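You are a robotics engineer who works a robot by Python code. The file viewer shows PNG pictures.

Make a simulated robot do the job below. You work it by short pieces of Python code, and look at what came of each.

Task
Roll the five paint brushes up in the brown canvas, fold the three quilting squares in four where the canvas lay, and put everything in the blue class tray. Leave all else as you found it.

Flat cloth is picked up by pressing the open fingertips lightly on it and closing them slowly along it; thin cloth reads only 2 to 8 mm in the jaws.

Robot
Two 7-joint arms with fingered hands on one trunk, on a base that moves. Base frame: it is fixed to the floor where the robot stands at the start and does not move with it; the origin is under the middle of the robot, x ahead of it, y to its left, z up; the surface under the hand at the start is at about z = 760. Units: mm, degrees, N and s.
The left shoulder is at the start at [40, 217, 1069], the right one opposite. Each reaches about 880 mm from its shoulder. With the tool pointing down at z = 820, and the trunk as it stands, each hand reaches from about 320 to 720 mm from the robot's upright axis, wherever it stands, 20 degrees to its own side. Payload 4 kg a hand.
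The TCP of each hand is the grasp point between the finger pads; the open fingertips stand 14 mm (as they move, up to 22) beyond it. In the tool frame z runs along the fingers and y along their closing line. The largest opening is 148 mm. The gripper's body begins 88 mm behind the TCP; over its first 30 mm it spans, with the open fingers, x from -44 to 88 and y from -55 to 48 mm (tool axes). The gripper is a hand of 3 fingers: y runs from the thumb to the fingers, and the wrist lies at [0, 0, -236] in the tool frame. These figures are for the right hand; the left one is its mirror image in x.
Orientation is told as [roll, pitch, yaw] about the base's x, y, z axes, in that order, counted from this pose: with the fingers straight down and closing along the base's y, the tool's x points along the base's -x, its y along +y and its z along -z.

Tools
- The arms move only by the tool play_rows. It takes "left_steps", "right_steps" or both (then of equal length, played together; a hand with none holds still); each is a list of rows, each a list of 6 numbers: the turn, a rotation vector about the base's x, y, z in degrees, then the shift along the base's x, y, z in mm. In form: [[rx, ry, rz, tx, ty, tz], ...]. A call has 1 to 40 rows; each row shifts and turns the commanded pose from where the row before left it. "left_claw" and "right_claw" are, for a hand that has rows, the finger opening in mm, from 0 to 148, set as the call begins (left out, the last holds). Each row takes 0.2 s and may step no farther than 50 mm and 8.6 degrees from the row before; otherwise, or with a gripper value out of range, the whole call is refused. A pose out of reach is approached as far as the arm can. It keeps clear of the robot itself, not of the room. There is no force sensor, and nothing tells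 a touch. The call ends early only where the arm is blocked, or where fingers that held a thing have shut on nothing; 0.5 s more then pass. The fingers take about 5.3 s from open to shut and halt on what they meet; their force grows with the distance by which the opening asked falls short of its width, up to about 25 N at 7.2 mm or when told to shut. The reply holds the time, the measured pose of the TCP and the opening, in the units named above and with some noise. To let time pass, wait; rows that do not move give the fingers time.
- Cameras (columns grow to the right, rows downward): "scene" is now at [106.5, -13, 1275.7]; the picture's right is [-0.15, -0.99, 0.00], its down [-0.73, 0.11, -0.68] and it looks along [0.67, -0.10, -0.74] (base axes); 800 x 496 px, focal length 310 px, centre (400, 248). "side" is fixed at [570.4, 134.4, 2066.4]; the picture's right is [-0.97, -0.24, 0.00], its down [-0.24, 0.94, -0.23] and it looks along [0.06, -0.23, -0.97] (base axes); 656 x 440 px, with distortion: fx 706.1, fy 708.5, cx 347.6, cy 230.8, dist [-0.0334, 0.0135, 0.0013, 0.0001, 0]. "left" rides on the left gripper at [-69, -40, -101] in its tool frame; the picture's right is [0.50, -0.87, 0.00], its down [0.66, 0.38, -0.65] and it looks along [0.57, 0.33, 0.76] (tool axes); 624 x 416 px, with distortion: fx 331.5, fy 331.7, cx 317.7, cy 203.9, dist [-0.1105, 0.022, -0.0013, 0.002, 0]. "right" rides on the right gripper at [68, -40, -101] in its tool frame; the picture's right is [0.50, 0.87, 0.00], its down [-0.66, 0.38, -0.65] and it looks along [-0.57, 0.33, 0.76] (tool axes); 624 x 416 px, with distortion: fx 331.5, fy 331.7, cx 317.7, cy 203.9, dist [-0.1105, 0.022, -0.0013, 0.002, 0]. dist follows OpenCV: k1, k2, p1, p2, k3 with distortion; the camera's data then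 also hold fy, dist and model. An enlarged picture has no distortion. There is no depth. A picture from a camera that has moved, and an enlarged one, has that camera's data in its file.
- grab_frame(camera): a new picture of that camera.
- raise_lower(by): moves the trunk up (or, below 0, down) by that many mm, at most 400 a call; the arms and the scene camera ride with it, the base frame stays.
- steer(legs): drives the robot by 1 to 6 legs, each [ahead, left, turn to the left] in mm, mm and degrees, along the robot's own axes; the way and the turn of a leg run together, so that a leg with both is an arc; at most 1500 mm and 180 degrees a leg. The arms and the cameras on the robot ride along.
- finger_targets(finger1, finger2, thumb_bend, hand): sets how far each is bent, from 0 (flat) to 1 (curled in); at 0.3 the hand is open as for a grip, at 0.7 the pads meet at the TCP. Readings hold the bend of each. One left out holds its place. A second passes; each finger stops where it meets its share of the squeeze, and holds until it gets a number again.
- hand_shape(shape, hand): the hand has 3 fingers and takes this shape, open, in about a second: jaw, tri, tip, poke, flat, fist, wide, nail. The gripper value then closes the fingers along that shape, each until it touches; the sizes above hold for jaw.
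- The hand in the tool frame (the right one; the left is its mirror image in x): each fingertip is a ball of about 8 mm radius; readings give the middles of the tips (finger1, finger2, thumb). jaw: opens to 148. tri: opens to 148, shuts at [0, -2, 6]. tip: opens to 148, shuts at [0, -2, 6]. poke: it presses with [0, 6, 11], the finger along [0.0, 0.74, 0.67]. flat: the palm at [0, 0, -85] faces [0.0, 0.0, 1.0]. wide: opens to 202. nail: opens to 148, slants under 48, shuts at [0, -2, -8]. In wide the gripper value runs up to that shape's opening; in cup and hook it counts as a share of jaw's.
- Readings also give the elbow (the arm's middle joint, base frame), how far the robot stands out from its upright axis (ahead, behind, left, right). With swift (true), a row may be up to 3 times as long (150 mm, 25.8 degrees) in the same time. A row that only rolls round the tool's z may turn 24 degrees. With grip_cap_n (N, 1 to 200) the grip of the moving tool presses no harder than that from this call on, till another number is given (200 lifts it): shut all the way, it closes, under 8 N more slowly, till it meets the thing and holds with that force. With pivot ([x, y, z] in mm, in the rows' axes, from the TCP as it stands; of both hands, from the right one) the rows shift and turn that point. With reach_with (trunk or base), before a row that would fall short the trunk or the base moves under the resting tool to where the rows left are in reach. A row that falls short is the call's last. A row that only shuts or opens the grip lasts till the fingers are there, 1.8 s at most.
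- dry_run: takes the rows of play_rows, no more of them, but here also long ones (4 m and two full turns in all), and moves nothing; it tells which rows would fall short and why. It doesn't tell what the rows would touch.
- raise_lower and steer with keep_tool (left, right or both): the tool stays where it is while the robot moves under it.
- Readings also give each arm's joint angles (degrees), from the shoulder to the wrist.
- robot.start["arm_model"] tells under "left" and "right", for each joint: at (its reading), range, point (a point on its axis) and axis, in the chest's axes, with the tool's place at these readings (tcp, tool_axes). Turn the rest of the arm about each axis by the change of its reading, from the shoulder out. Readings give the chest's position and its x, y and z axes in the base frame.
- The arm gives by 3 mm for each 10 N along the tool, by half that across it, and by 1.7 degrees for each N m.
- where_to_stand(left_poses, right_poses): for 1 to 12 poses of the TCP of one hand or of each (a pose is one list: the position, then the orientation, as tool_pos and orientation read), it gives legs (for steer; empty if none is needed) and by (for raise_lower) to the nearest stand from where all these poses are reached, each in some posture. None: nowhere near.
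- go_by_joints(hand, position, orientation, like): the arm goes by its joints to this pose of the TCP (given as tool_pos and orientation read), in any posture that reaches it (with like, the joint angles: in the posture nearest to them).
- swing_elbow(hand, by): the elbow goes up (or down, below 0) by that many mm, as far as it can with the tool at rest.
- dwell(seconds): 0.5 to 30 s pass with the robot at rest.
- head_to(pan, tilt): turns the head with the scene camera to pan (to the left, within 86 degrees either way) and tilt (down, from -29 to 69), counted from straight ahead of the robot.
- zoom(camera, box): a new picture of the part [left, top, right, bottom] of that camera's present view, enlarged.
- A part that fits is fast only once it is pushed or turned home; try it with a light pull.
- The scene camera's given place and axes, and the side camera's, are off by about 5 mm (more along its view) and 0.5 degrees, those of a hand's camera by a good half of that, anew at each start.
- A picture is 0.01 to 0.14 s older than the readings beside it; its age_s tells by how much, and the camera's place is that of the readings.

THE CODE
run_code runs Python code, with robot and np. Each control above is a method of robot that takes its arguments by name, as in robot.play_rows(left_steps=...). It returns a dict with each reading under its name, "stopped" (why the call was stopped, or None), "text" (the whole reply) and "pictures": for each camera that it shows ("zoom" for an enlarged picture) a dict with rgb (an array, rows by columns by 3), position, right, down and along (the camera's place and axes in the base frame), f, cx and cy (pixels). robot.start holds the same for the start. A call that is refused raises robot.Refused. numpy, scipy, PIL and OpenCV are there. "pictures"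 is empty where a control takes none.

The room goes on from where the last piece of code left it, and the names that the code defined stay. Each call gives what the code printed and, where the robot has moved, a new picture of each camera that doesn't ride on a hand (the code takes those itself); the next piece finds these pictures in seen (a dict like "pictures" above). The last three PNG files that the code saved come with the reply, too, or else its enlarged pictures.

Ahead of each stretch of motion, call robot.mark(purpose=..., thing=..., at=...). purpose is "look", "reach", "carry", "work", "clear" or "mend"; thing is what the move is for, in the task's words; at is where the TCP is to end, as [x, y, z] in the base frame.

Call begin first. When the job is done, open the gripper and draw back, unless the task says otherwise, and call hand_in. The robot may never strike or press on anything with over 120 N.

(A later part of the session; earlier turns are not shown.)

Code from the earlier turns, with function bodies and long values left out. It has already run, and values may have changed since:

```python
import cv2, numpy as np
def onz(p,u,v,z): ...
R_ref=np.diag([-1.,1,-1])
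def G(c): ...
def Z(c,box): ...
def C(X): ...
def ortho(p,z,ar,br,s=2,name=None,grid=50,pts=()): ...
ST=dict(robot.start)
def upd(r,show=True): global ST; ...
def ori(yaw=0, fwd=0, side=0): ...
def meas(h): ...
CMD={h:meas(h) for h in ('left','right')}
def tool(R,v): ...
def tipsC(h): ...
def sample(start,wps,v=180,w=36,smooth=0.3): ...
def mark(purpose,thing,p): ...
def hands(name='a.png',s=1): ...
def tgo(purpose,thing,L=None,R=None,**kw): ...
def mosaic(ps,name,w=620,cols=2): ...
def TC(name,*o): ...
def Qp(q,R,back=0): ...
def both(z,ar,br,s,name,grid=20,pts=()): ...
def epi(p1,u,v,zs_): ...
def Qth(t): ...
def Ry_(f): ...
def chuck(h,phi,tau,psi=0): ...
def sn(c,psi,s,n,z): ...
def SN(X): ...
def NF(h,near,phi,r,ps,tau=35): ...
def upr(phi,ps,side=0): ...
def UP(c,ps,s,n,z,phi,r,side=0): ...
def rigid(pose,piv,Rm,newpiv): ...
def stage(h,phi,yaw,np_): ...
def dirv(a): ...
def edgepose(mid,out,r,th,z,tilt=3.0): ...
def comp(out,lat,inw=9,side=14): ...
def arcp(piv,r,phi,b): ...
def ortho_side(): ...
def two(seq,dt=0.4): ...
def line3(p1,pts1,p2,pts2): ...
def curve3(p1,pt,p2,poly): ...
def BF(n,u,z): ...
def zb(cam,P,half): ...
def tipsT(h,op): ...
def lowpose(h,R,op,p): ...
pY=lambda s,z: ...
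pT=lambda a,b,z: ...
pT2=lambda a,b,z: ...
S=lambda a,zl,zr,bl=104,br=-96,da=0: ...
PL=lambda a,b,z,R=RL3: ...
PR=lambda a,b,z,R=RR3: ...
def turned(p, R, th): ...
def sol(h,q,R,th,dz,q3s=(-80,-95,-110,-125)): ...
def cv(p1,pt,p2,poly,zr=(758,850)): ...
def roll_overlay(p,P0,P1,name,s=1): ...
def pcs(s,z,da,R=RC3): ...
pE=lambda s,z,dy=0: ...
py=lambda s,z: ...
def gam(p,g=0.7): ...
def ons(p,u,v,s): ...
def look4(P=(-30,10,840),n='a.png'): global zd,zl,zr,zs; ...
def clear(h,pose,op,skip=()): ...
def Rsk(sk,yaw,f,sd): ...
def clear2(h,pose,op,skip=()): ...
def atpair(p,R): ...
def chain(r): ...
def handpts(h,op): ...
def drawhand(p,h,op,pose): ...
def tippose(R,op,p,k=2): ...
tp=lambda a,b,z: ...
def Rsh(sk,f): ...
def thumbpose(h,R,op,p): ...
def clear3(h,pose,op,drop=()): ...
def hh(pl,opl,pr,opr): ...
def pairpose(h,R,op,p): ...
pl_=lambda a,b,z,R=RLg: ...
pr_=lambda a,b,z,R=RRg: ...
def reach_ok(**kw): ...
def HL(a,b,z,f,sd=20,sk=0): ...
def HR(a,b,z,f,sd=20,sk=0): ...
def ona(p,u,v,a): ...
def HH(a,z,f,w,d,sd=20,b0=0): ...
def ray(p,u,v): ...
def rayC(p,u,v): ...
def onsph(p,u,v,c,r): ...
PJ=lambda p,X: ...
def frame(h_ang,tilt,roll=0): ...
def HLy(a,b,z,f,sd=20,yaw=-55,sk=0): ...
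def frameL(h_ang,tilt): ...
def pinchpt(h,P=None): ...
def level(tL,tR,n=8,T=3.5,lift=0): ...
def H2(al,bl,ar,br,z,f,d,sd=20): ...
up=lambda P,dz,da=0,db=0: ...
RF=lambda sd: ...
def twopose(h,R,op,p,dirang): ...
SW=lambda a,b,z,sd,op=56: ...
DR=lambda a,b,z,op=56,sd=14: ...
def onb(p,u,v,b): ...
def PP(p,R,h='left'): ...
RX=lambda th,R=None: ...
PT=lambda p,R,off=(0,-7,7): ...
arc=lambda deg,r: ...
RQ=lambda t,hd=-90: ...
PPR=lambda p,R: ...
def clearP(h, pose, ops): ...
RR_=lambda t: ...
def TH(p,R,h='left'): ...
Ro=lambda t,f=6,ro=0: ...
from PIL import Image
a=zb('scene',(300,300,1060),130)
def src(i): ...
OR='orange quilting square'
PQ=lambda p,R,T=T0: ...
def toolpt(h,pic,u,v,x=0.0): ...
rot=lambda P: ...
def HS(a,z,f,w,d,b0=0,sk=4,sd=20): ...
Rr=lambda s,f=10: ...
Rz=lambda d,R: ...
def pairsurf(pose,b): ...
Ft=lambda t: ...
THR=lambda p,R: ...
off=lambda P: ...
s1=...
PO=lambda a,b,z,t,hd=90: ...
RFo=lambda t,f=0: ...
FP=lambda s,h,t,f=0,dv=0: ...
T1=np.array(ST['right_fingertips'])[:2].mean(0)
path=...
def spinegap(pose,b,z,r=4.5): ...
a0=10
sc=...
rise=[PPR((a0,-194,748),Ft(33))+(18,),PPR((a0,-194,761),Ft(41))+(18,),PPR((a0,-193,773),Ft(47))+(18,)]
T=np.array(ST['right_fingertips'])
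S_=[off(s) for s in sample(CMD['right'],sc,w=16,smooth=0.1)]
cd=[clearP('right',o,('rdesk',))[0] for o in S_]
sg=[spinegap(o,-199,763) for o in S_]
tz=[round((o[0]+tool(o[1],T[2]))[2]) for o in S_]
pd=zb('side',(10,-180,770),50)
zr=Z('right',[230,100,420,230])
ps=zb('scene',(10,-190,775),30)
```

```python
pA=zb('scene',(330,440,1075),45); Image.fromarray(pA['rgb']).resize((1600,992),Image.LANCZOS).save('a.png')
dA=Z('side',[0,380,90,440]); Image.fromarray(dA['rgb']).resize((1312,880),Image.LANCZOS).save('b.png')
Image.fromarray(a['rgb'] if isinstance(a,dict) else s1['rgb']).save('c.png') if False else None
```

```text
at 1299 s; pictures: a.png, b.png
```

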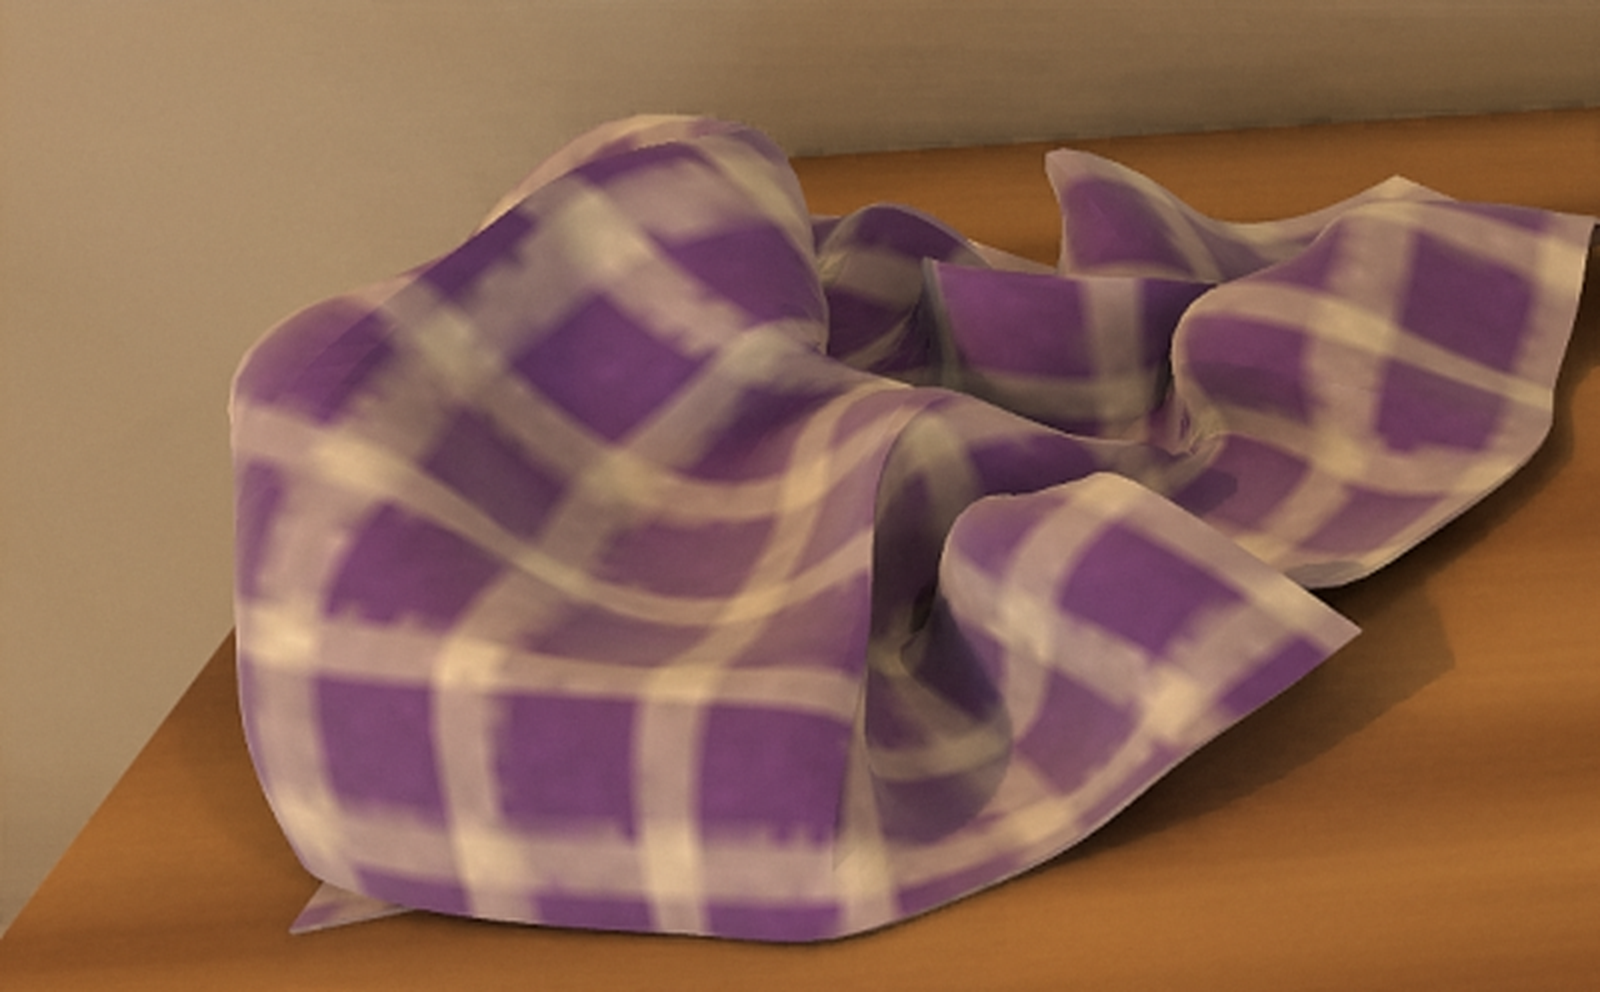

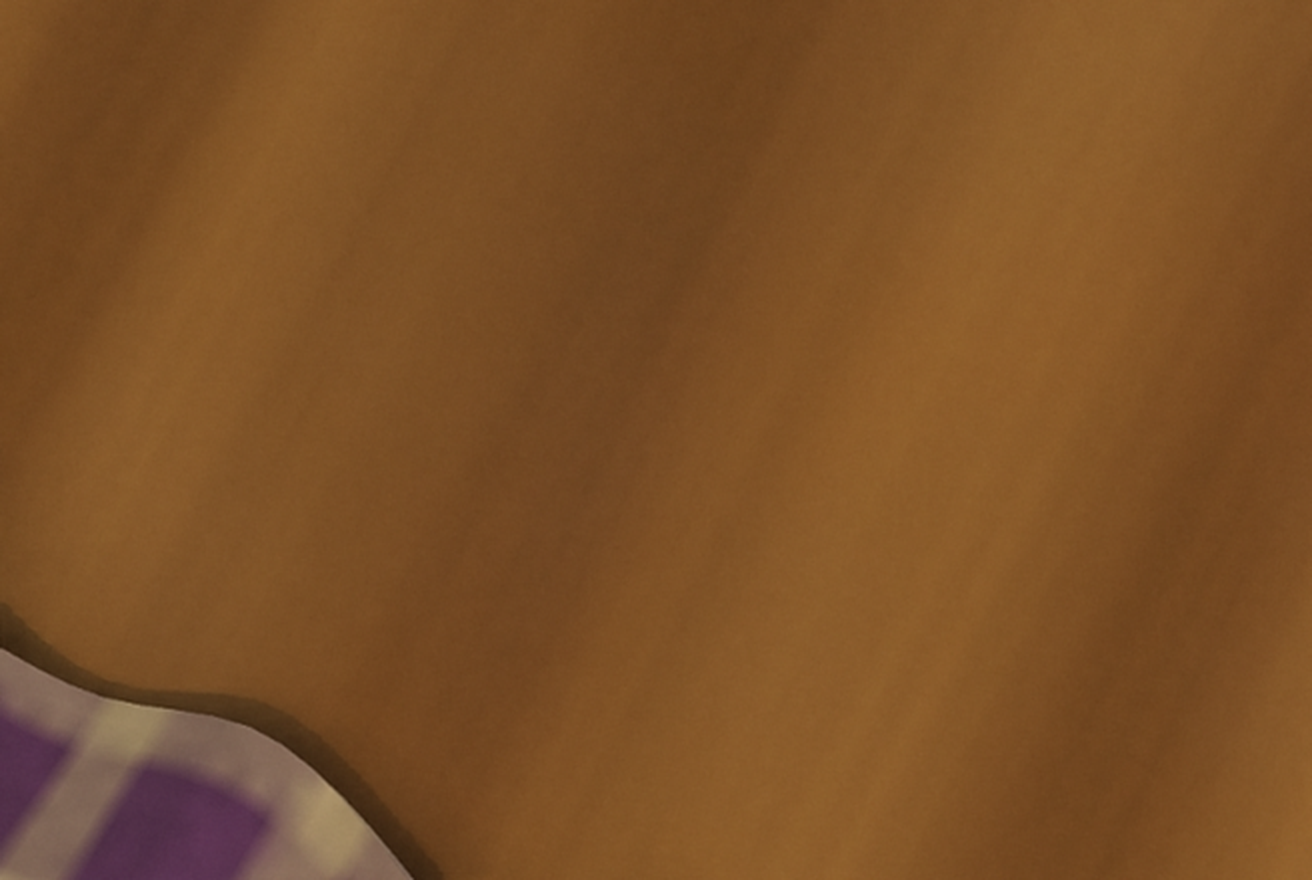

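```python
oR=np.array([0,-6.0,7.7]); PO=lambda a,b,z,t,hd=90: PT((a,b,z),frame(hd,t,90),oR)
path=[PO(10,-183,802,38)+(55,),PO(10,-160,855,20)+(85,),PO(10,-145,905,8)+(90,),PO(25,-190,1040,6,78)+(150,),PO(55,-270,1190,8,62)+(150,)]
Lw=Qp((-10,215,1095),ori(75,8,-12))
print(hh(Lw,27,path[-1],0))
tgo('carry',OR,L=[('wait',2.0),Lw+(80,)],R=path,smooth=0.5,grip_cap_n=9,w=28)
print(ST['right_fingertips'])
mosaic([zb('scene',(55,-270,1130),110),G('right'),G('left')],'a.png')
```

```text
427
left [ -10.6  215.8 1100.4] err [ 0.2 -0.4 -0.4] [-0.   0.1  0.1] grip 27.3 tipz [1089.9 1095.2 1097.9] q [ 114   50 -112  115 -100   79   21] elb [-215.  486. 1367.]
right [  52.5 -278.2 1195.7] err [ 0.8 -2.  -1.1] [-0.   0.1  0.1] grip 0.0 tipz [1187.9 1187.6 1190.1] q [ 109   50  -89   90 -116  120  -59] elb [-183. -468. 1354.]
[[4.6, 2.0, 7.6], [-5.1, 2.8, 7.8], [0.8, -14.3, 7.6]]
at 1304 s; pictures: scene, side, a.png
```

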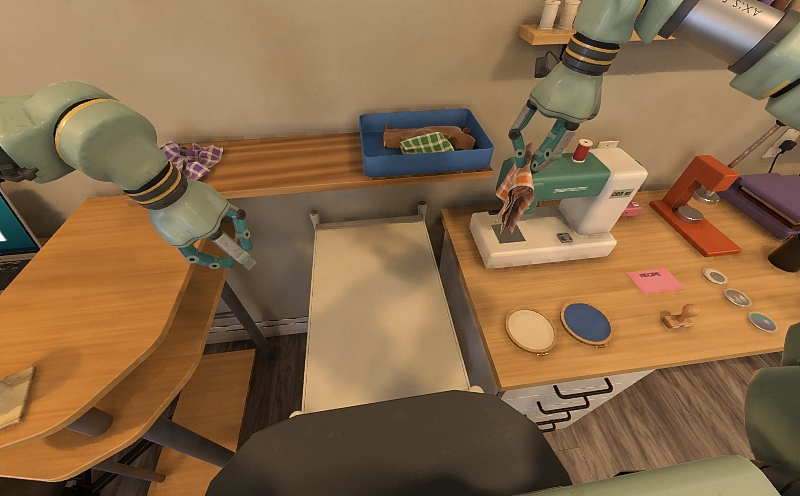

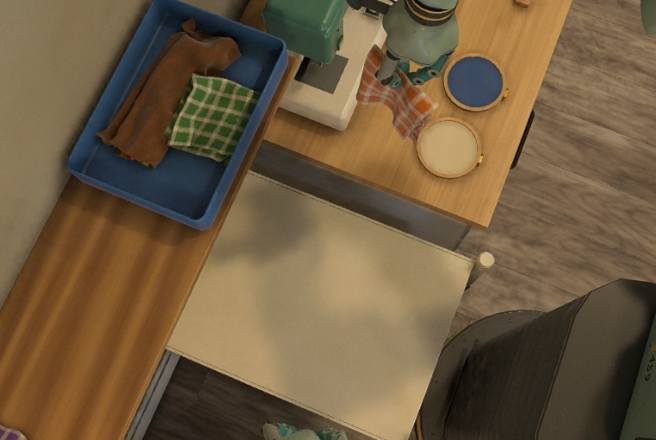

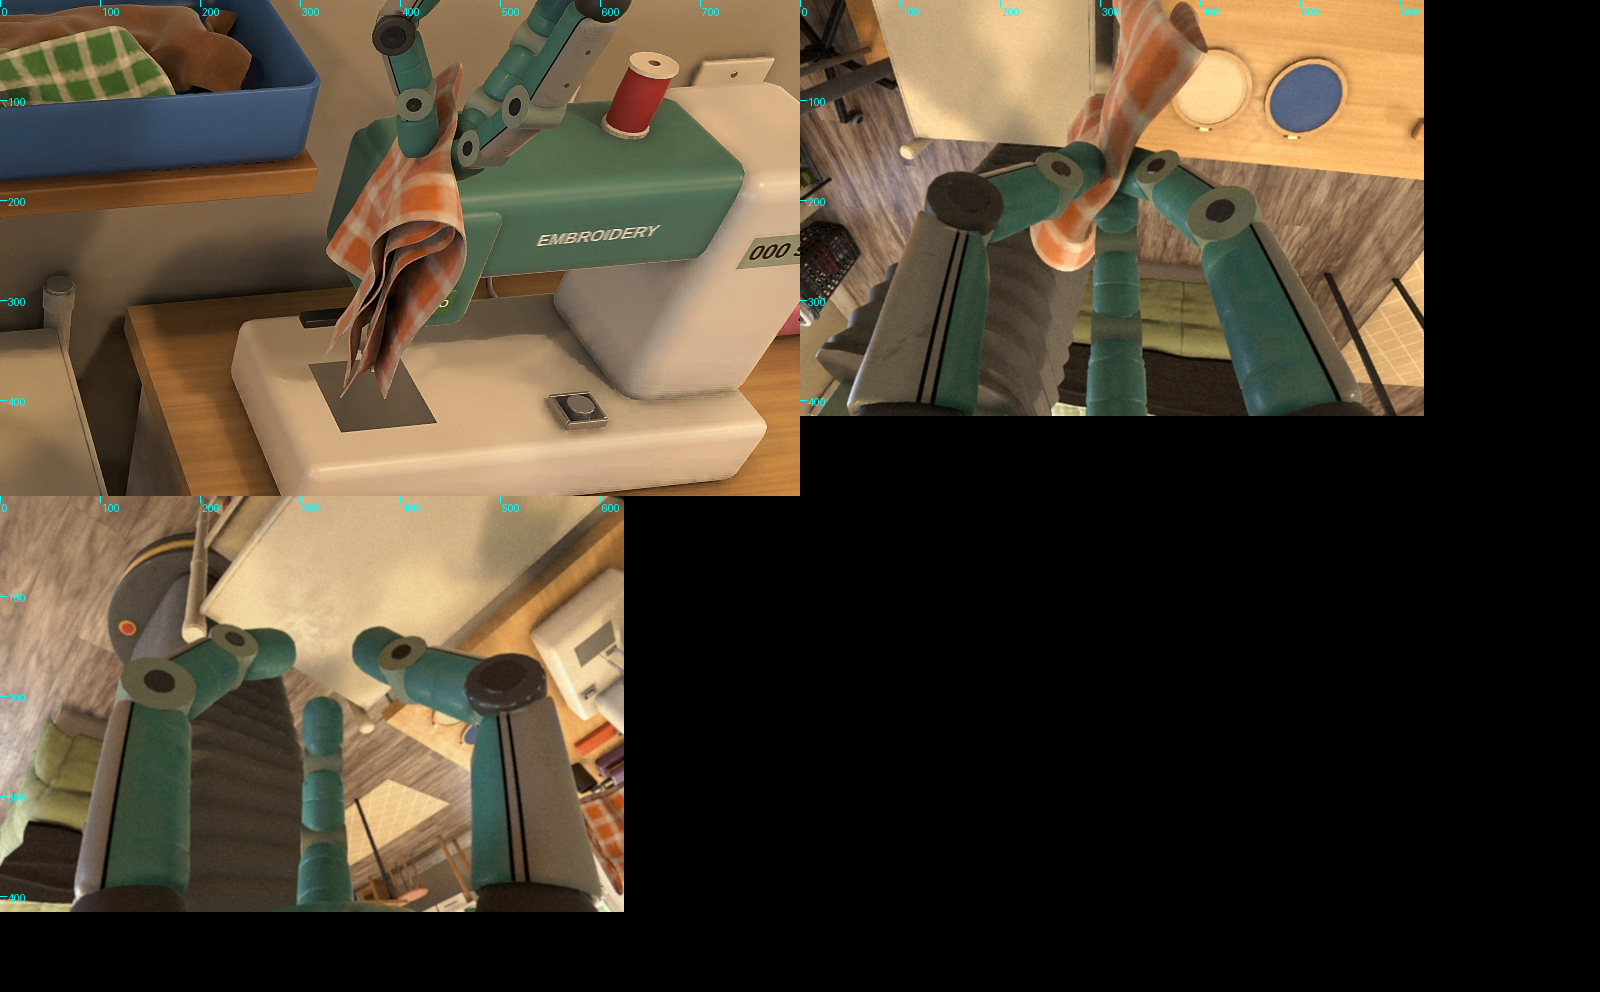

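```python
mark('carry',OR,(90,185,1195))
r=upd(robot.steer(legs=[[0,0,45]]),False); print(r['stopped'],ST['robot x, y, heading'])
for h in ('left','right'): CMD[h]=meas(h); print(h,CMD[h][0],C(ST[h+'_elbow']))
ortho(Z('side',[50,0,320,240]),1066,(225,470),(-310,30),3.2,grid=20).save('a.png')
pB=zb('scene',(330,440,1075),45); Image.fromarray(pB['rgb']).resize((1600,992),Image.LANCZOS).save('b.png')
```

```text
None [116.5, 60.2, 37.2]
left [-296.7  483.3 1101. ] [-632.1  532.7 1367. ]
right [  94.1  176.3 1196.5] [  61.3 -124.9 1355. ]
at 1308 s; pictures: scene, side, a.png, b.png
```

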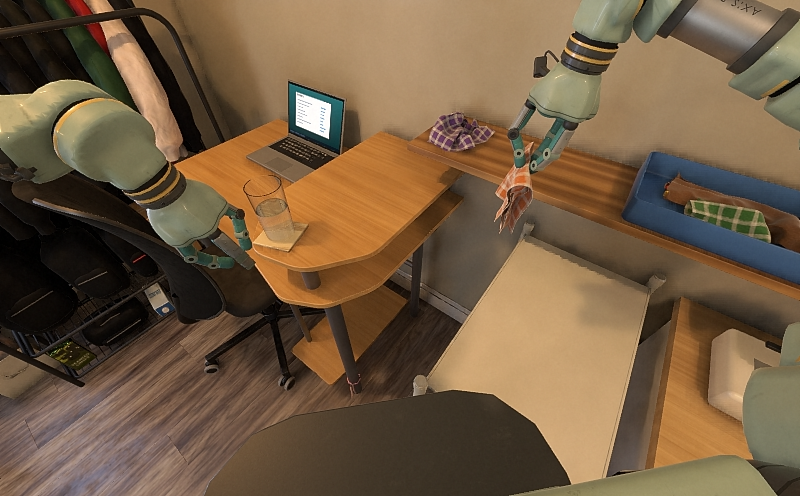

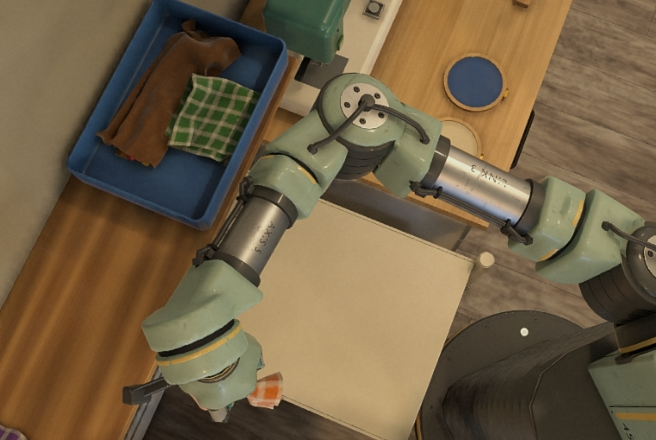

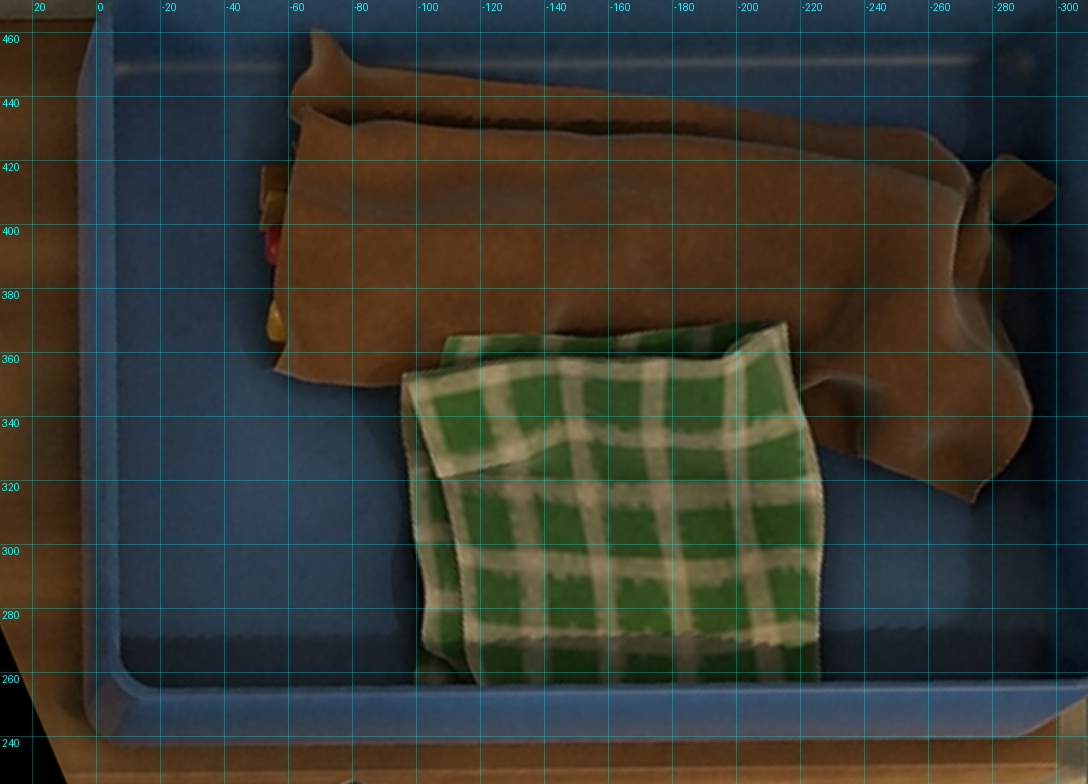

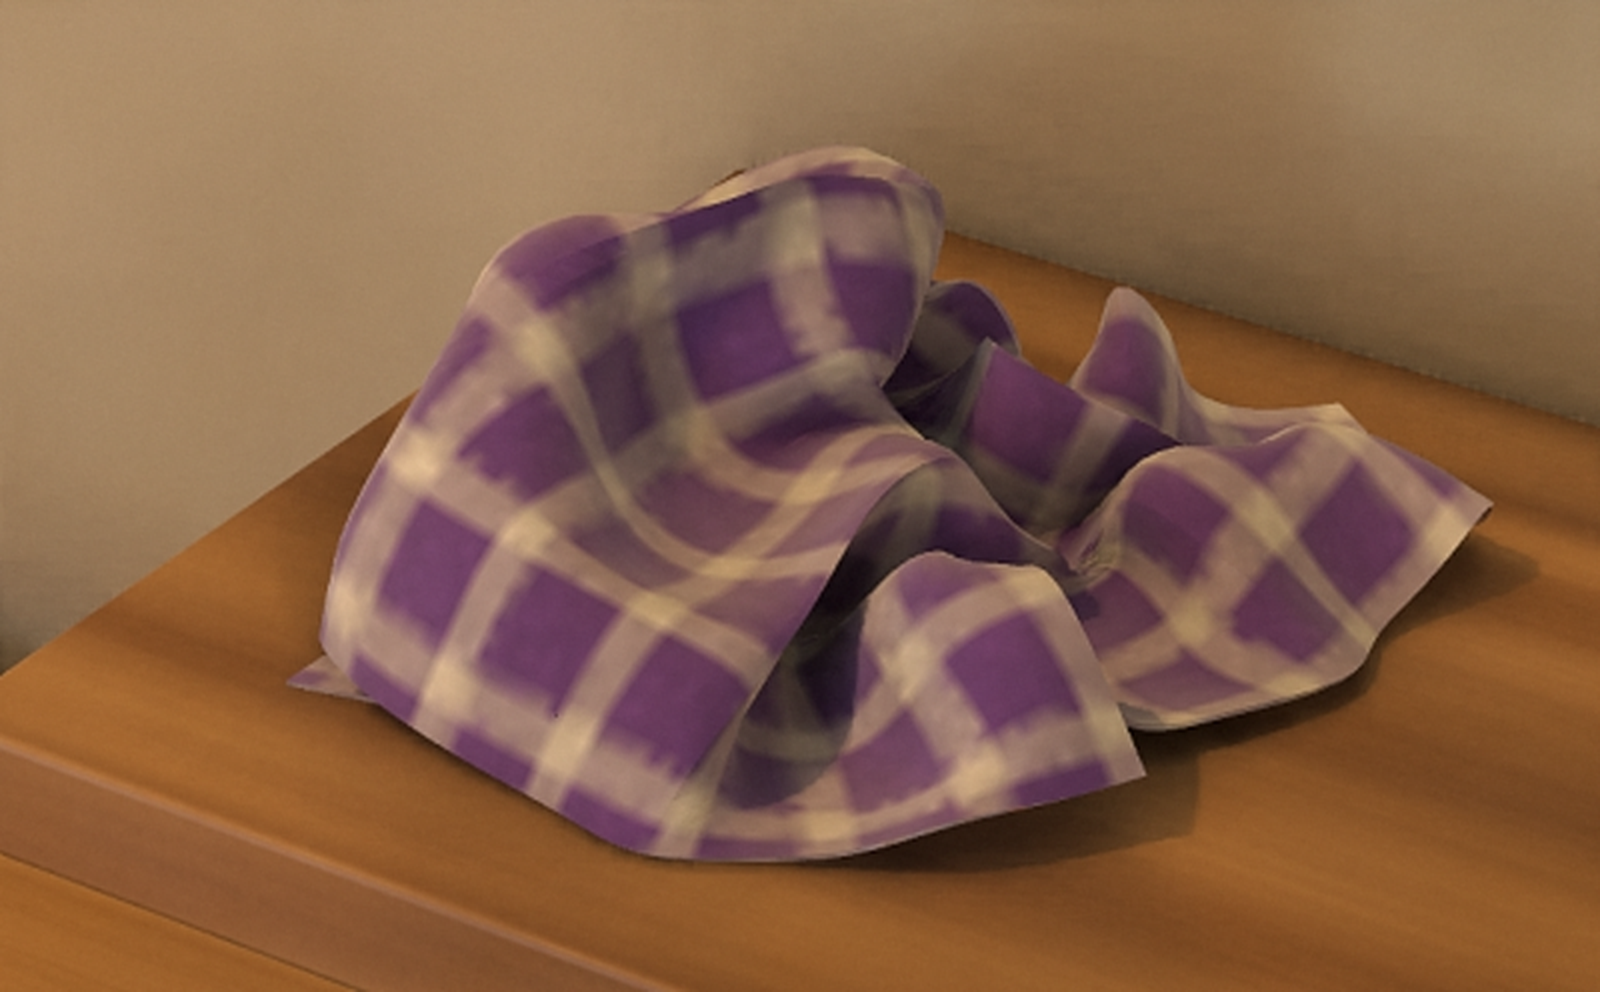

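```python
pre=[PT((230,100,1200),Ro(8,10,4),oR)+(130,),PT((308,62,1192),Ro(10,12),oR)+(80,),PT((311,54,1180),Ro(10,12),oR)+(30,)]
drag=[PT((312,0,1165),Ro(15,10),oR),PT((312,-55,1138),Ro(22,8),oR),PT((312,-95,1110),Ro(28,6),oR),PT((312,-120,1092),Ro(32,5),oR)]
print([clear3('right',p,0)[:2] for p in pre+drag],reach_ok(R=pre+drag))
tgo('carry',OR,R=pre,smooth=0.7,grip_cap_n=9,w=24)
ps=zb('scene',(305,30,1130),60); pd=zb('side',(305,30,1130),80); mosaic([G('right'),ps,pd],'a.png')
```

```text
[(110, 'front'), (80, 'left'), (65, 'left'), (41, 'left'), (44, 'front'), (24, 'front'), (18, 'floor')] True
right [ 310.1   46.4 1185.9] err [ 0.4 -0.4 -0.5] [-0.1 -0.1  0.1] grip 0.0 tipz [1179.2 1176.1 1181.2] q [ 110   59  -95   62 -124  109  -77] elb [  59. -181. 1341.]
at 1313 s; pictures: scene, side, a.png
```

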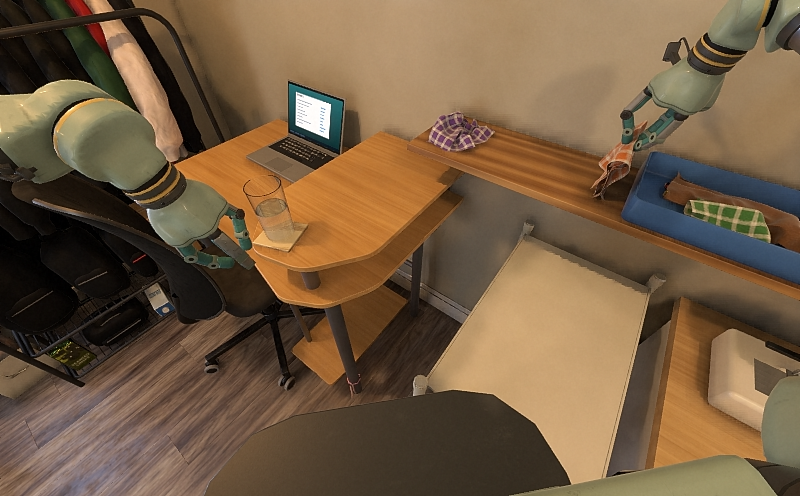

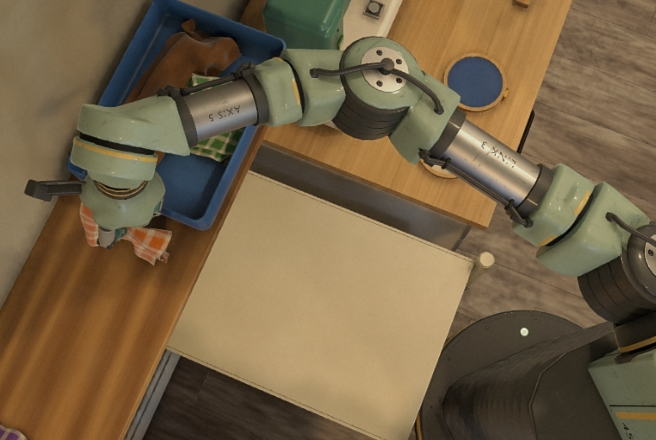

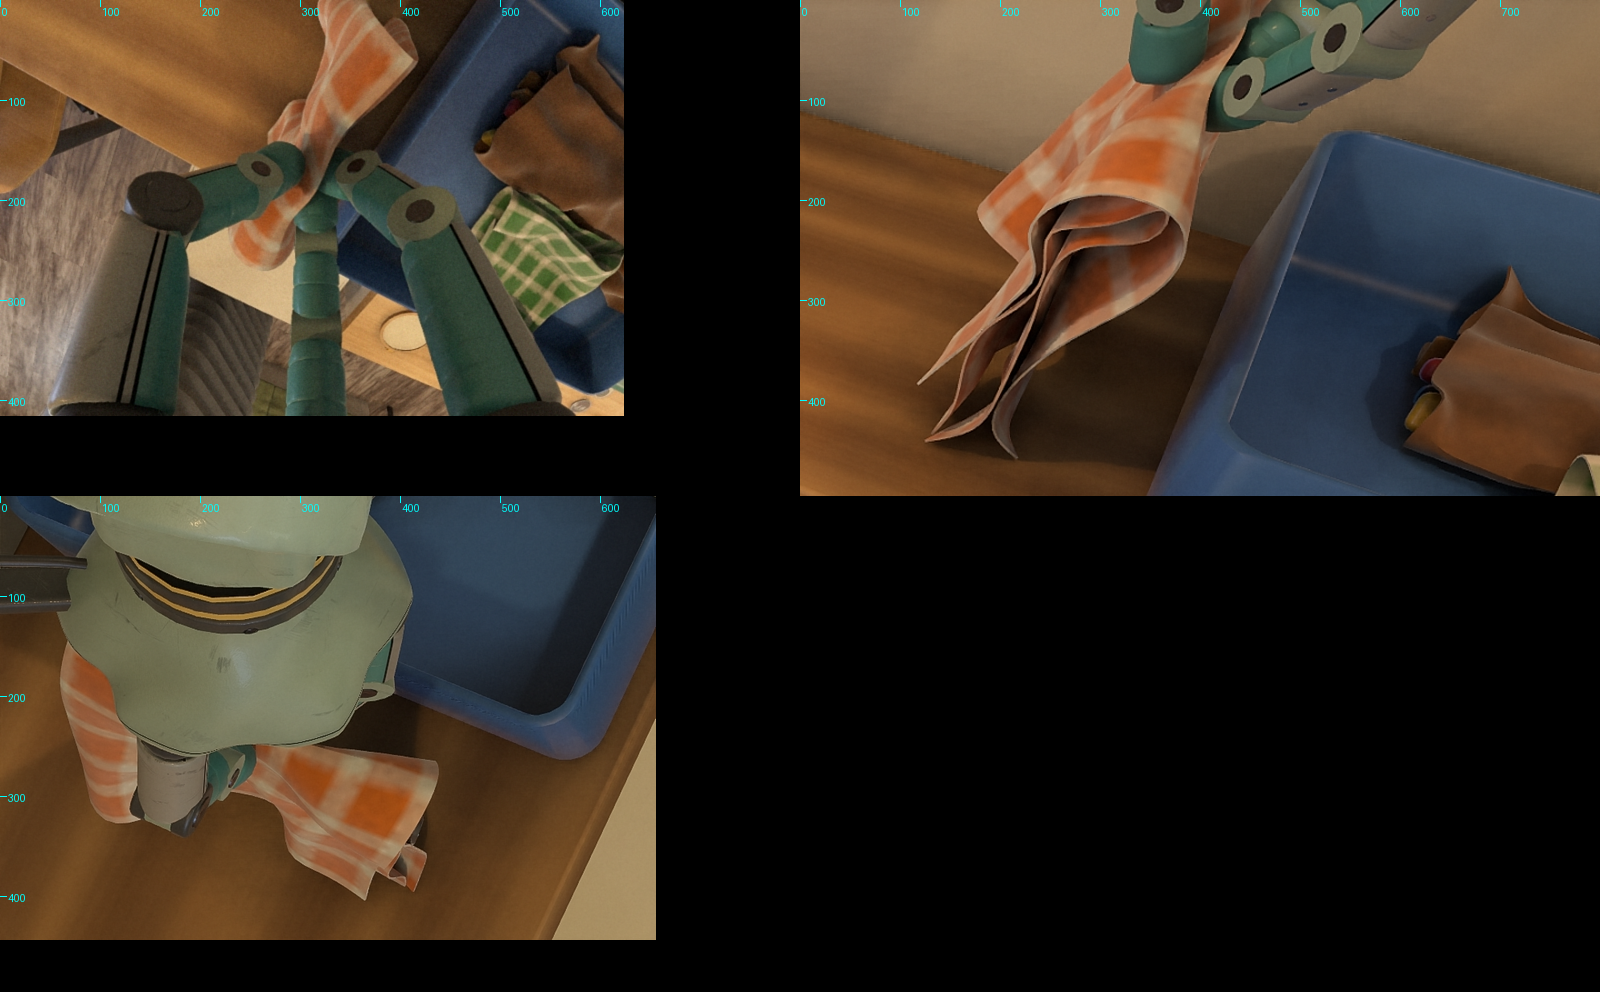

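```python
drag=[PT((312,0,1170),Ro(15,10,2),oR)+(60,),PT((312,-52,1142),Ro(22,8,2),oR)+(65,),PT((312,-92,1114),Ro(28,6,2),oR)+(60,),PT((312,-112,1100),Ro(31,5,2),oR)+(45,)]
tgo('carry',OR,R=drag,smooth=0.4,grip_cap_n=9)
ps=zb('scene',(305,-60,1085),75); pd=zb('side',(305,-60,1085),90); mosaic([G('right'),ps,pd],'a.png')
```

```text
right [ 312.6 -121.7 1103.3] err [ 0.7 -0.6 -0.2] [-0.  -0.1 -0.1] grip 0.0 tipz [1096.3 1093.8 1104.2] q [  95   82  -88   55  -95   97 -104] elb [  19. -308. 1280.]
at 1317 s; pictures: scene, side, a.png
```

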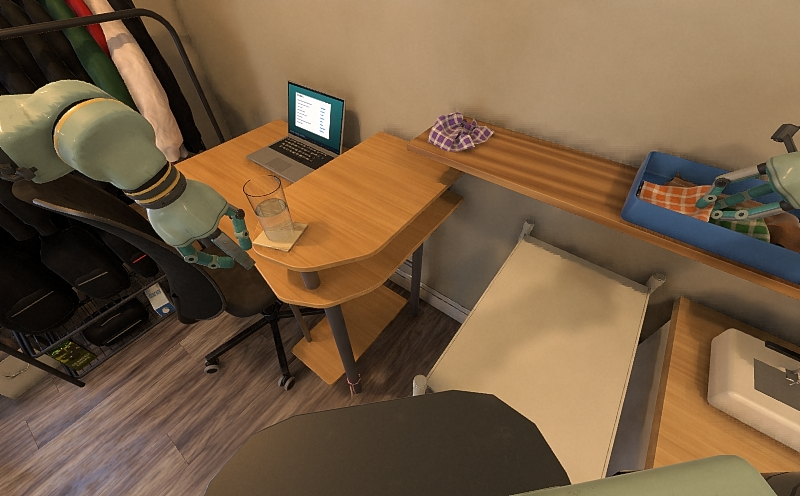

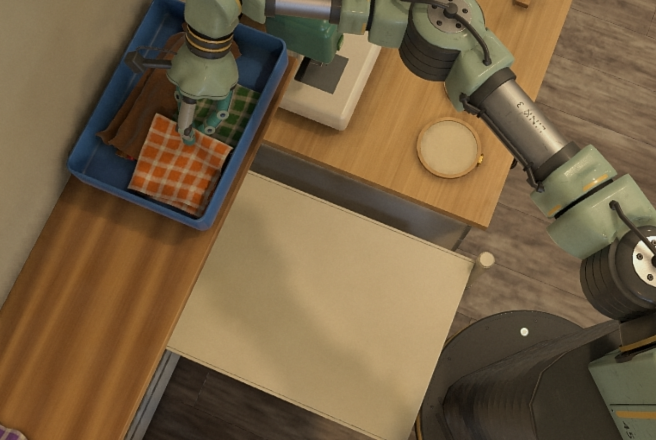

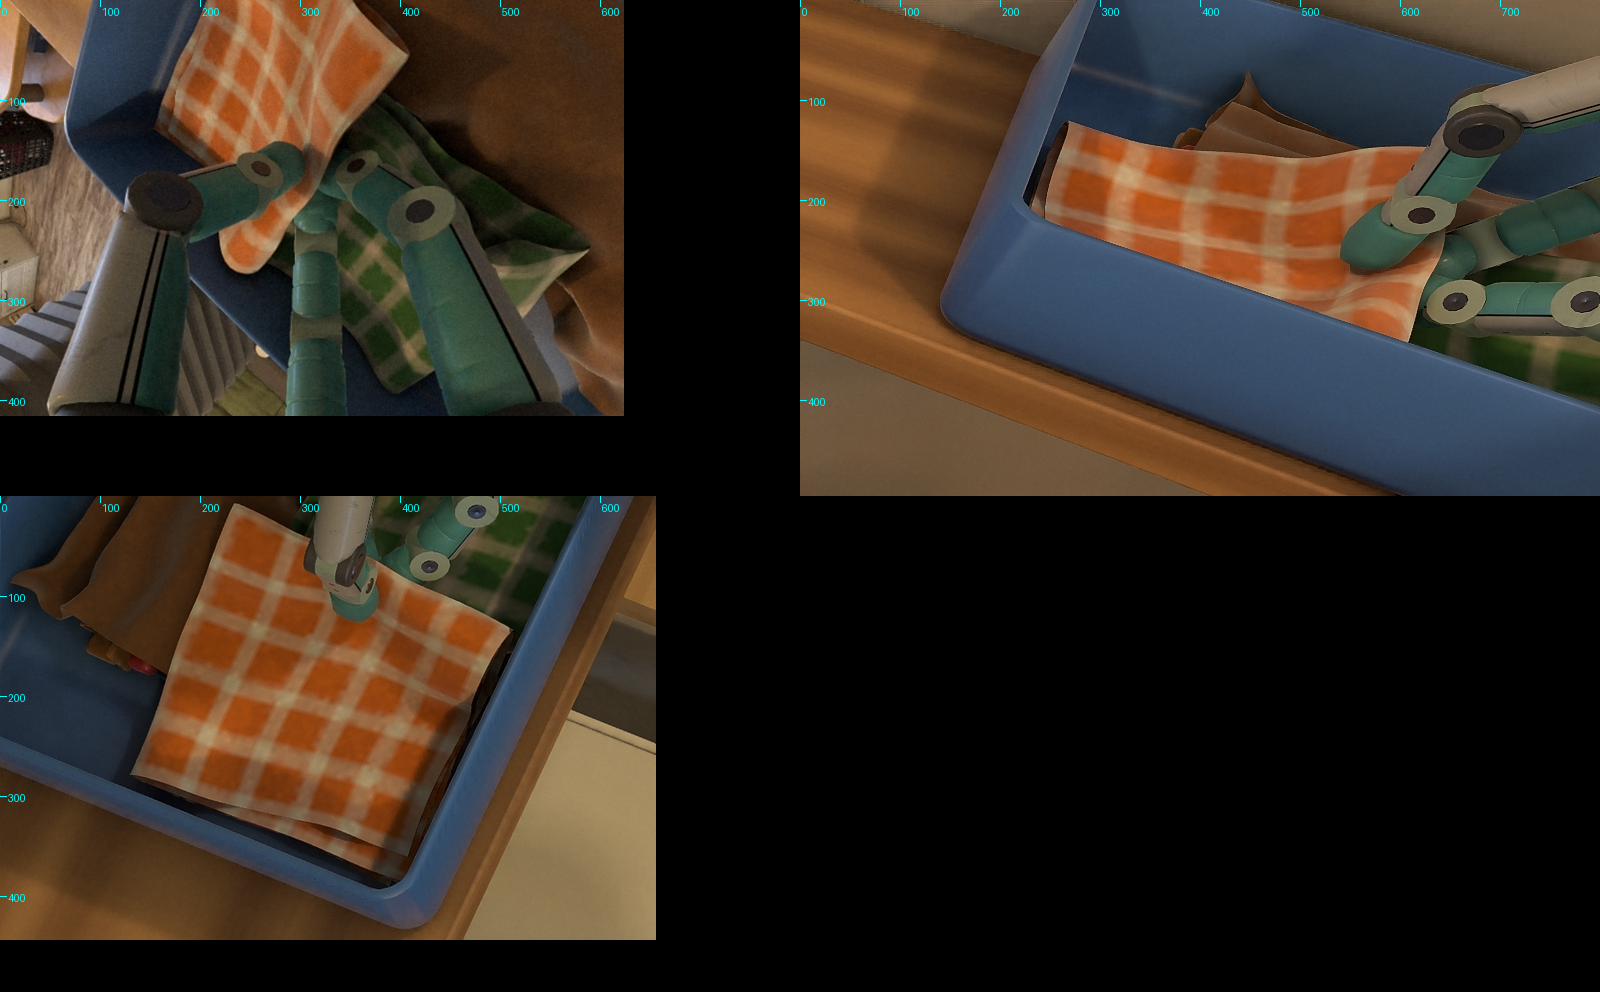

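```python
drag=[PT((313,-119,1089),Ro(33,5,2),oR)+(25,)]
out=[PT((312,-152,1090),Ro(29,5,2),oR)+(80,),PT((308,-160,1118),Ro(24,7,2),oR)+(70,),PT((295,-140,1175),Ro(24,12,0),oR)+(100,)]
print([clear3('right',p,10)[:2] for p in drag+out],reach_ok(R=drag+out))
tgo('carry',OR,R=drag,smooth=0.2,grip_cap_n=9)
mark('clear',OR,out[-1][0])
upd(robot.finger_targets(thumb_bend=0.55,hand='right'),False); print(ST['right_fingertips'])
tgo('clear',OR,R=out,smooth=0.15)
ps=zb('scene',(305,-80,1080),75); pd=zb('side',(305,-80,1080),90); mosaic([G('right'),ps,pd],'a.png')
```

```text
[(13, 'floor'), (15, 'floor'), (23, 'front'), (58, 'front')] True
right [ 314.2 -129.1 1091.5] err [ 1.2 -0.9 -0.7] [ 0.1 -0.   0. ] grip 0.0 tipz [1084.6 1082.1 1093. ] q [  92   82  -88   52  -90   96 -108] elb [  18. -310. 1275.]
[[5.0, -4.2, 6.7], [-4.6, -3.9, 7.0], [0.9, -35.2, 5.8]]
right [ 294.8 -149.8 1179. ] err [ 0.7 -1.2 -0.5] [ 0.2 -0.1 -0.2] grip 16.5 tipz [1175.8 1173.4 1188.1] q [ 107   86  -83   68 -118  110  -99] elb [  -0. -336. 1290.]
at 1323 s; pictures: scene, side, a.png
```

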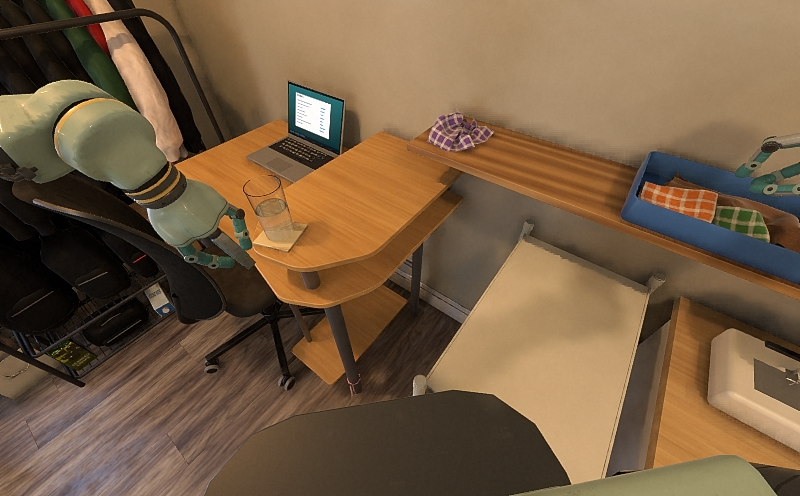

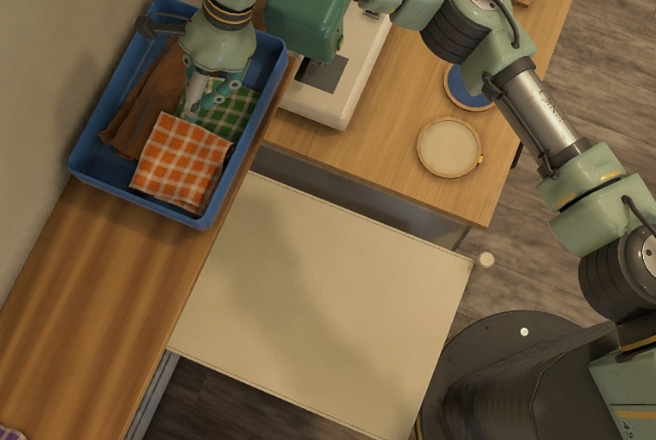

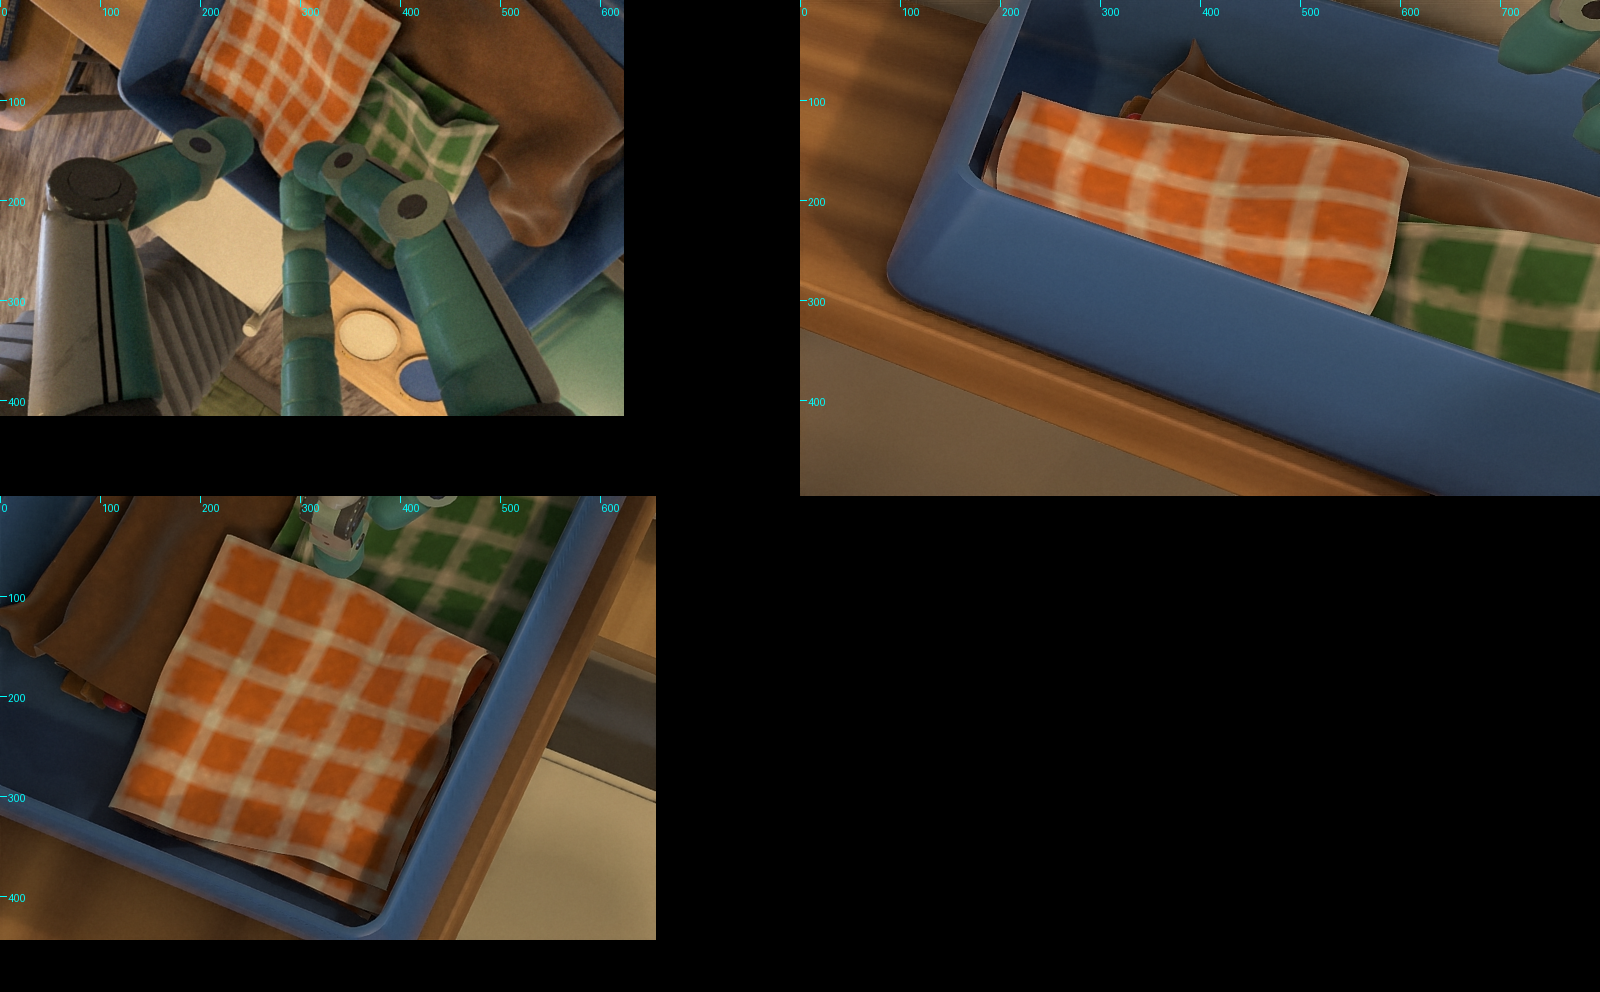

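```python
PU='purple quilting square'
Kp=TC('corner',(pA,1362/2,631/2),(pB,1145/2,775/2))
TC('top of right edge',(pA,1110/2,473/2),(pB,1040/2,566/2))
TC('cross1',(pA,1170/2,712/2),(pB,985/2,778/2))
TC('cross2',(pA,1042/2,822/2),(pB,828/2,828/2))
TC('cross3',(pA,1025/2,625/2),(pB,915/2,660/2))
TC('cross4',(pA,1112/2,497/2),(pB,1035/2,588/2))
TC('near-left',(pA,290/2,933/2),(pB,287/2,685/2))
TC('bend',(pA,835/2,938/2),(pB,660/2,857/2))
TC('far right',(pA,1595/2,217/2),(pB,1492/2,505/2))
print(C(pA['position']),C(pB['position']))
print([C(onz(pB,1145/2,775/2,z)).round() for z in (1060,1070,1080)], C(onz(pB,1195/2,835/2,1058)).round(),C(onz(pA,1455/2,665/2,1058)).round())
```

```text
corner [ 326.3  376.5 1052.8] [0.0, 0.0]
top of right edge [ 340.7  405.8 1070.9] [0.2, 0.2]
cross1 [ 293.1  387.1 1063.2] [0.3, 0.3]
cross2 [ 297.9  413.5 1044.2] [0.1, 0.1]
cross3 [ 313.5  411.  1065.2] [0.4, 0.4]
cross4 [ 330.7  401.5 1073. ] [0.1, 0.1]
near-left [ 282.1  502.3 1045.2] [0.2, 0.2]
bend [ 251.3  416.7 1059.4] [0.1, 0.1]
far right [ 432.2  371.4 1055.4] [0.3, 0.3]
[-375.5   -4.1 1479. ] [-400.2   70.4 1478.4]
[array([ 314.,  371., 1060.]), array([ 297.,  364., 1070.]), array([ 280.,  357., 1080.])] [ 307.  359. 1058.] [ 308.  357. 1058.]
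at 1323 s; pictures: none, as the robot has not moved
```

```python
RO=frame(50,47,90)
path=[PPR((275,60,1178),frame(72,32,90))+(190,),PPR((268,270,1140),frame(54,44,90))+(170,),PPR((272,335,1112),RO)+(100,)]
print([clearP('right',p,('left','front','shelf','wall')) for p in sample(CMD['right'],path,w=40)][::3],reach_ok(R=path+[PPR((302,398,1095),RO),PPR((302,398,1066),RO)]))
tgo('reach',PU,R=path,w=38,smooth=0.3)
pr=G('right'); zr=Z('right',[60,0,380,213]); ps=zb('scene',(300,400,1070),45); mosaic([pr,zr,ps],'a.png')
```

```text
[[116, 62, 106, 99], [57, 59, 108, 100], [71, 81, 104, 108], [114, 114, 86, 126], [169, 169, 67, 145], [202, 202, 44, 150]] True
right [ 267.4  329.  1114. ] err [ 0.6 -0.2  0.3] [-0.1 -0.1  0.1] grip 16.5 tipz [1112.5 1112.1 1135.8] q [  85   43  -80   76 -138   65   18] elb [  67.  -72. 1252.]
at 1327 s; pictures: scene, side, a.png
```

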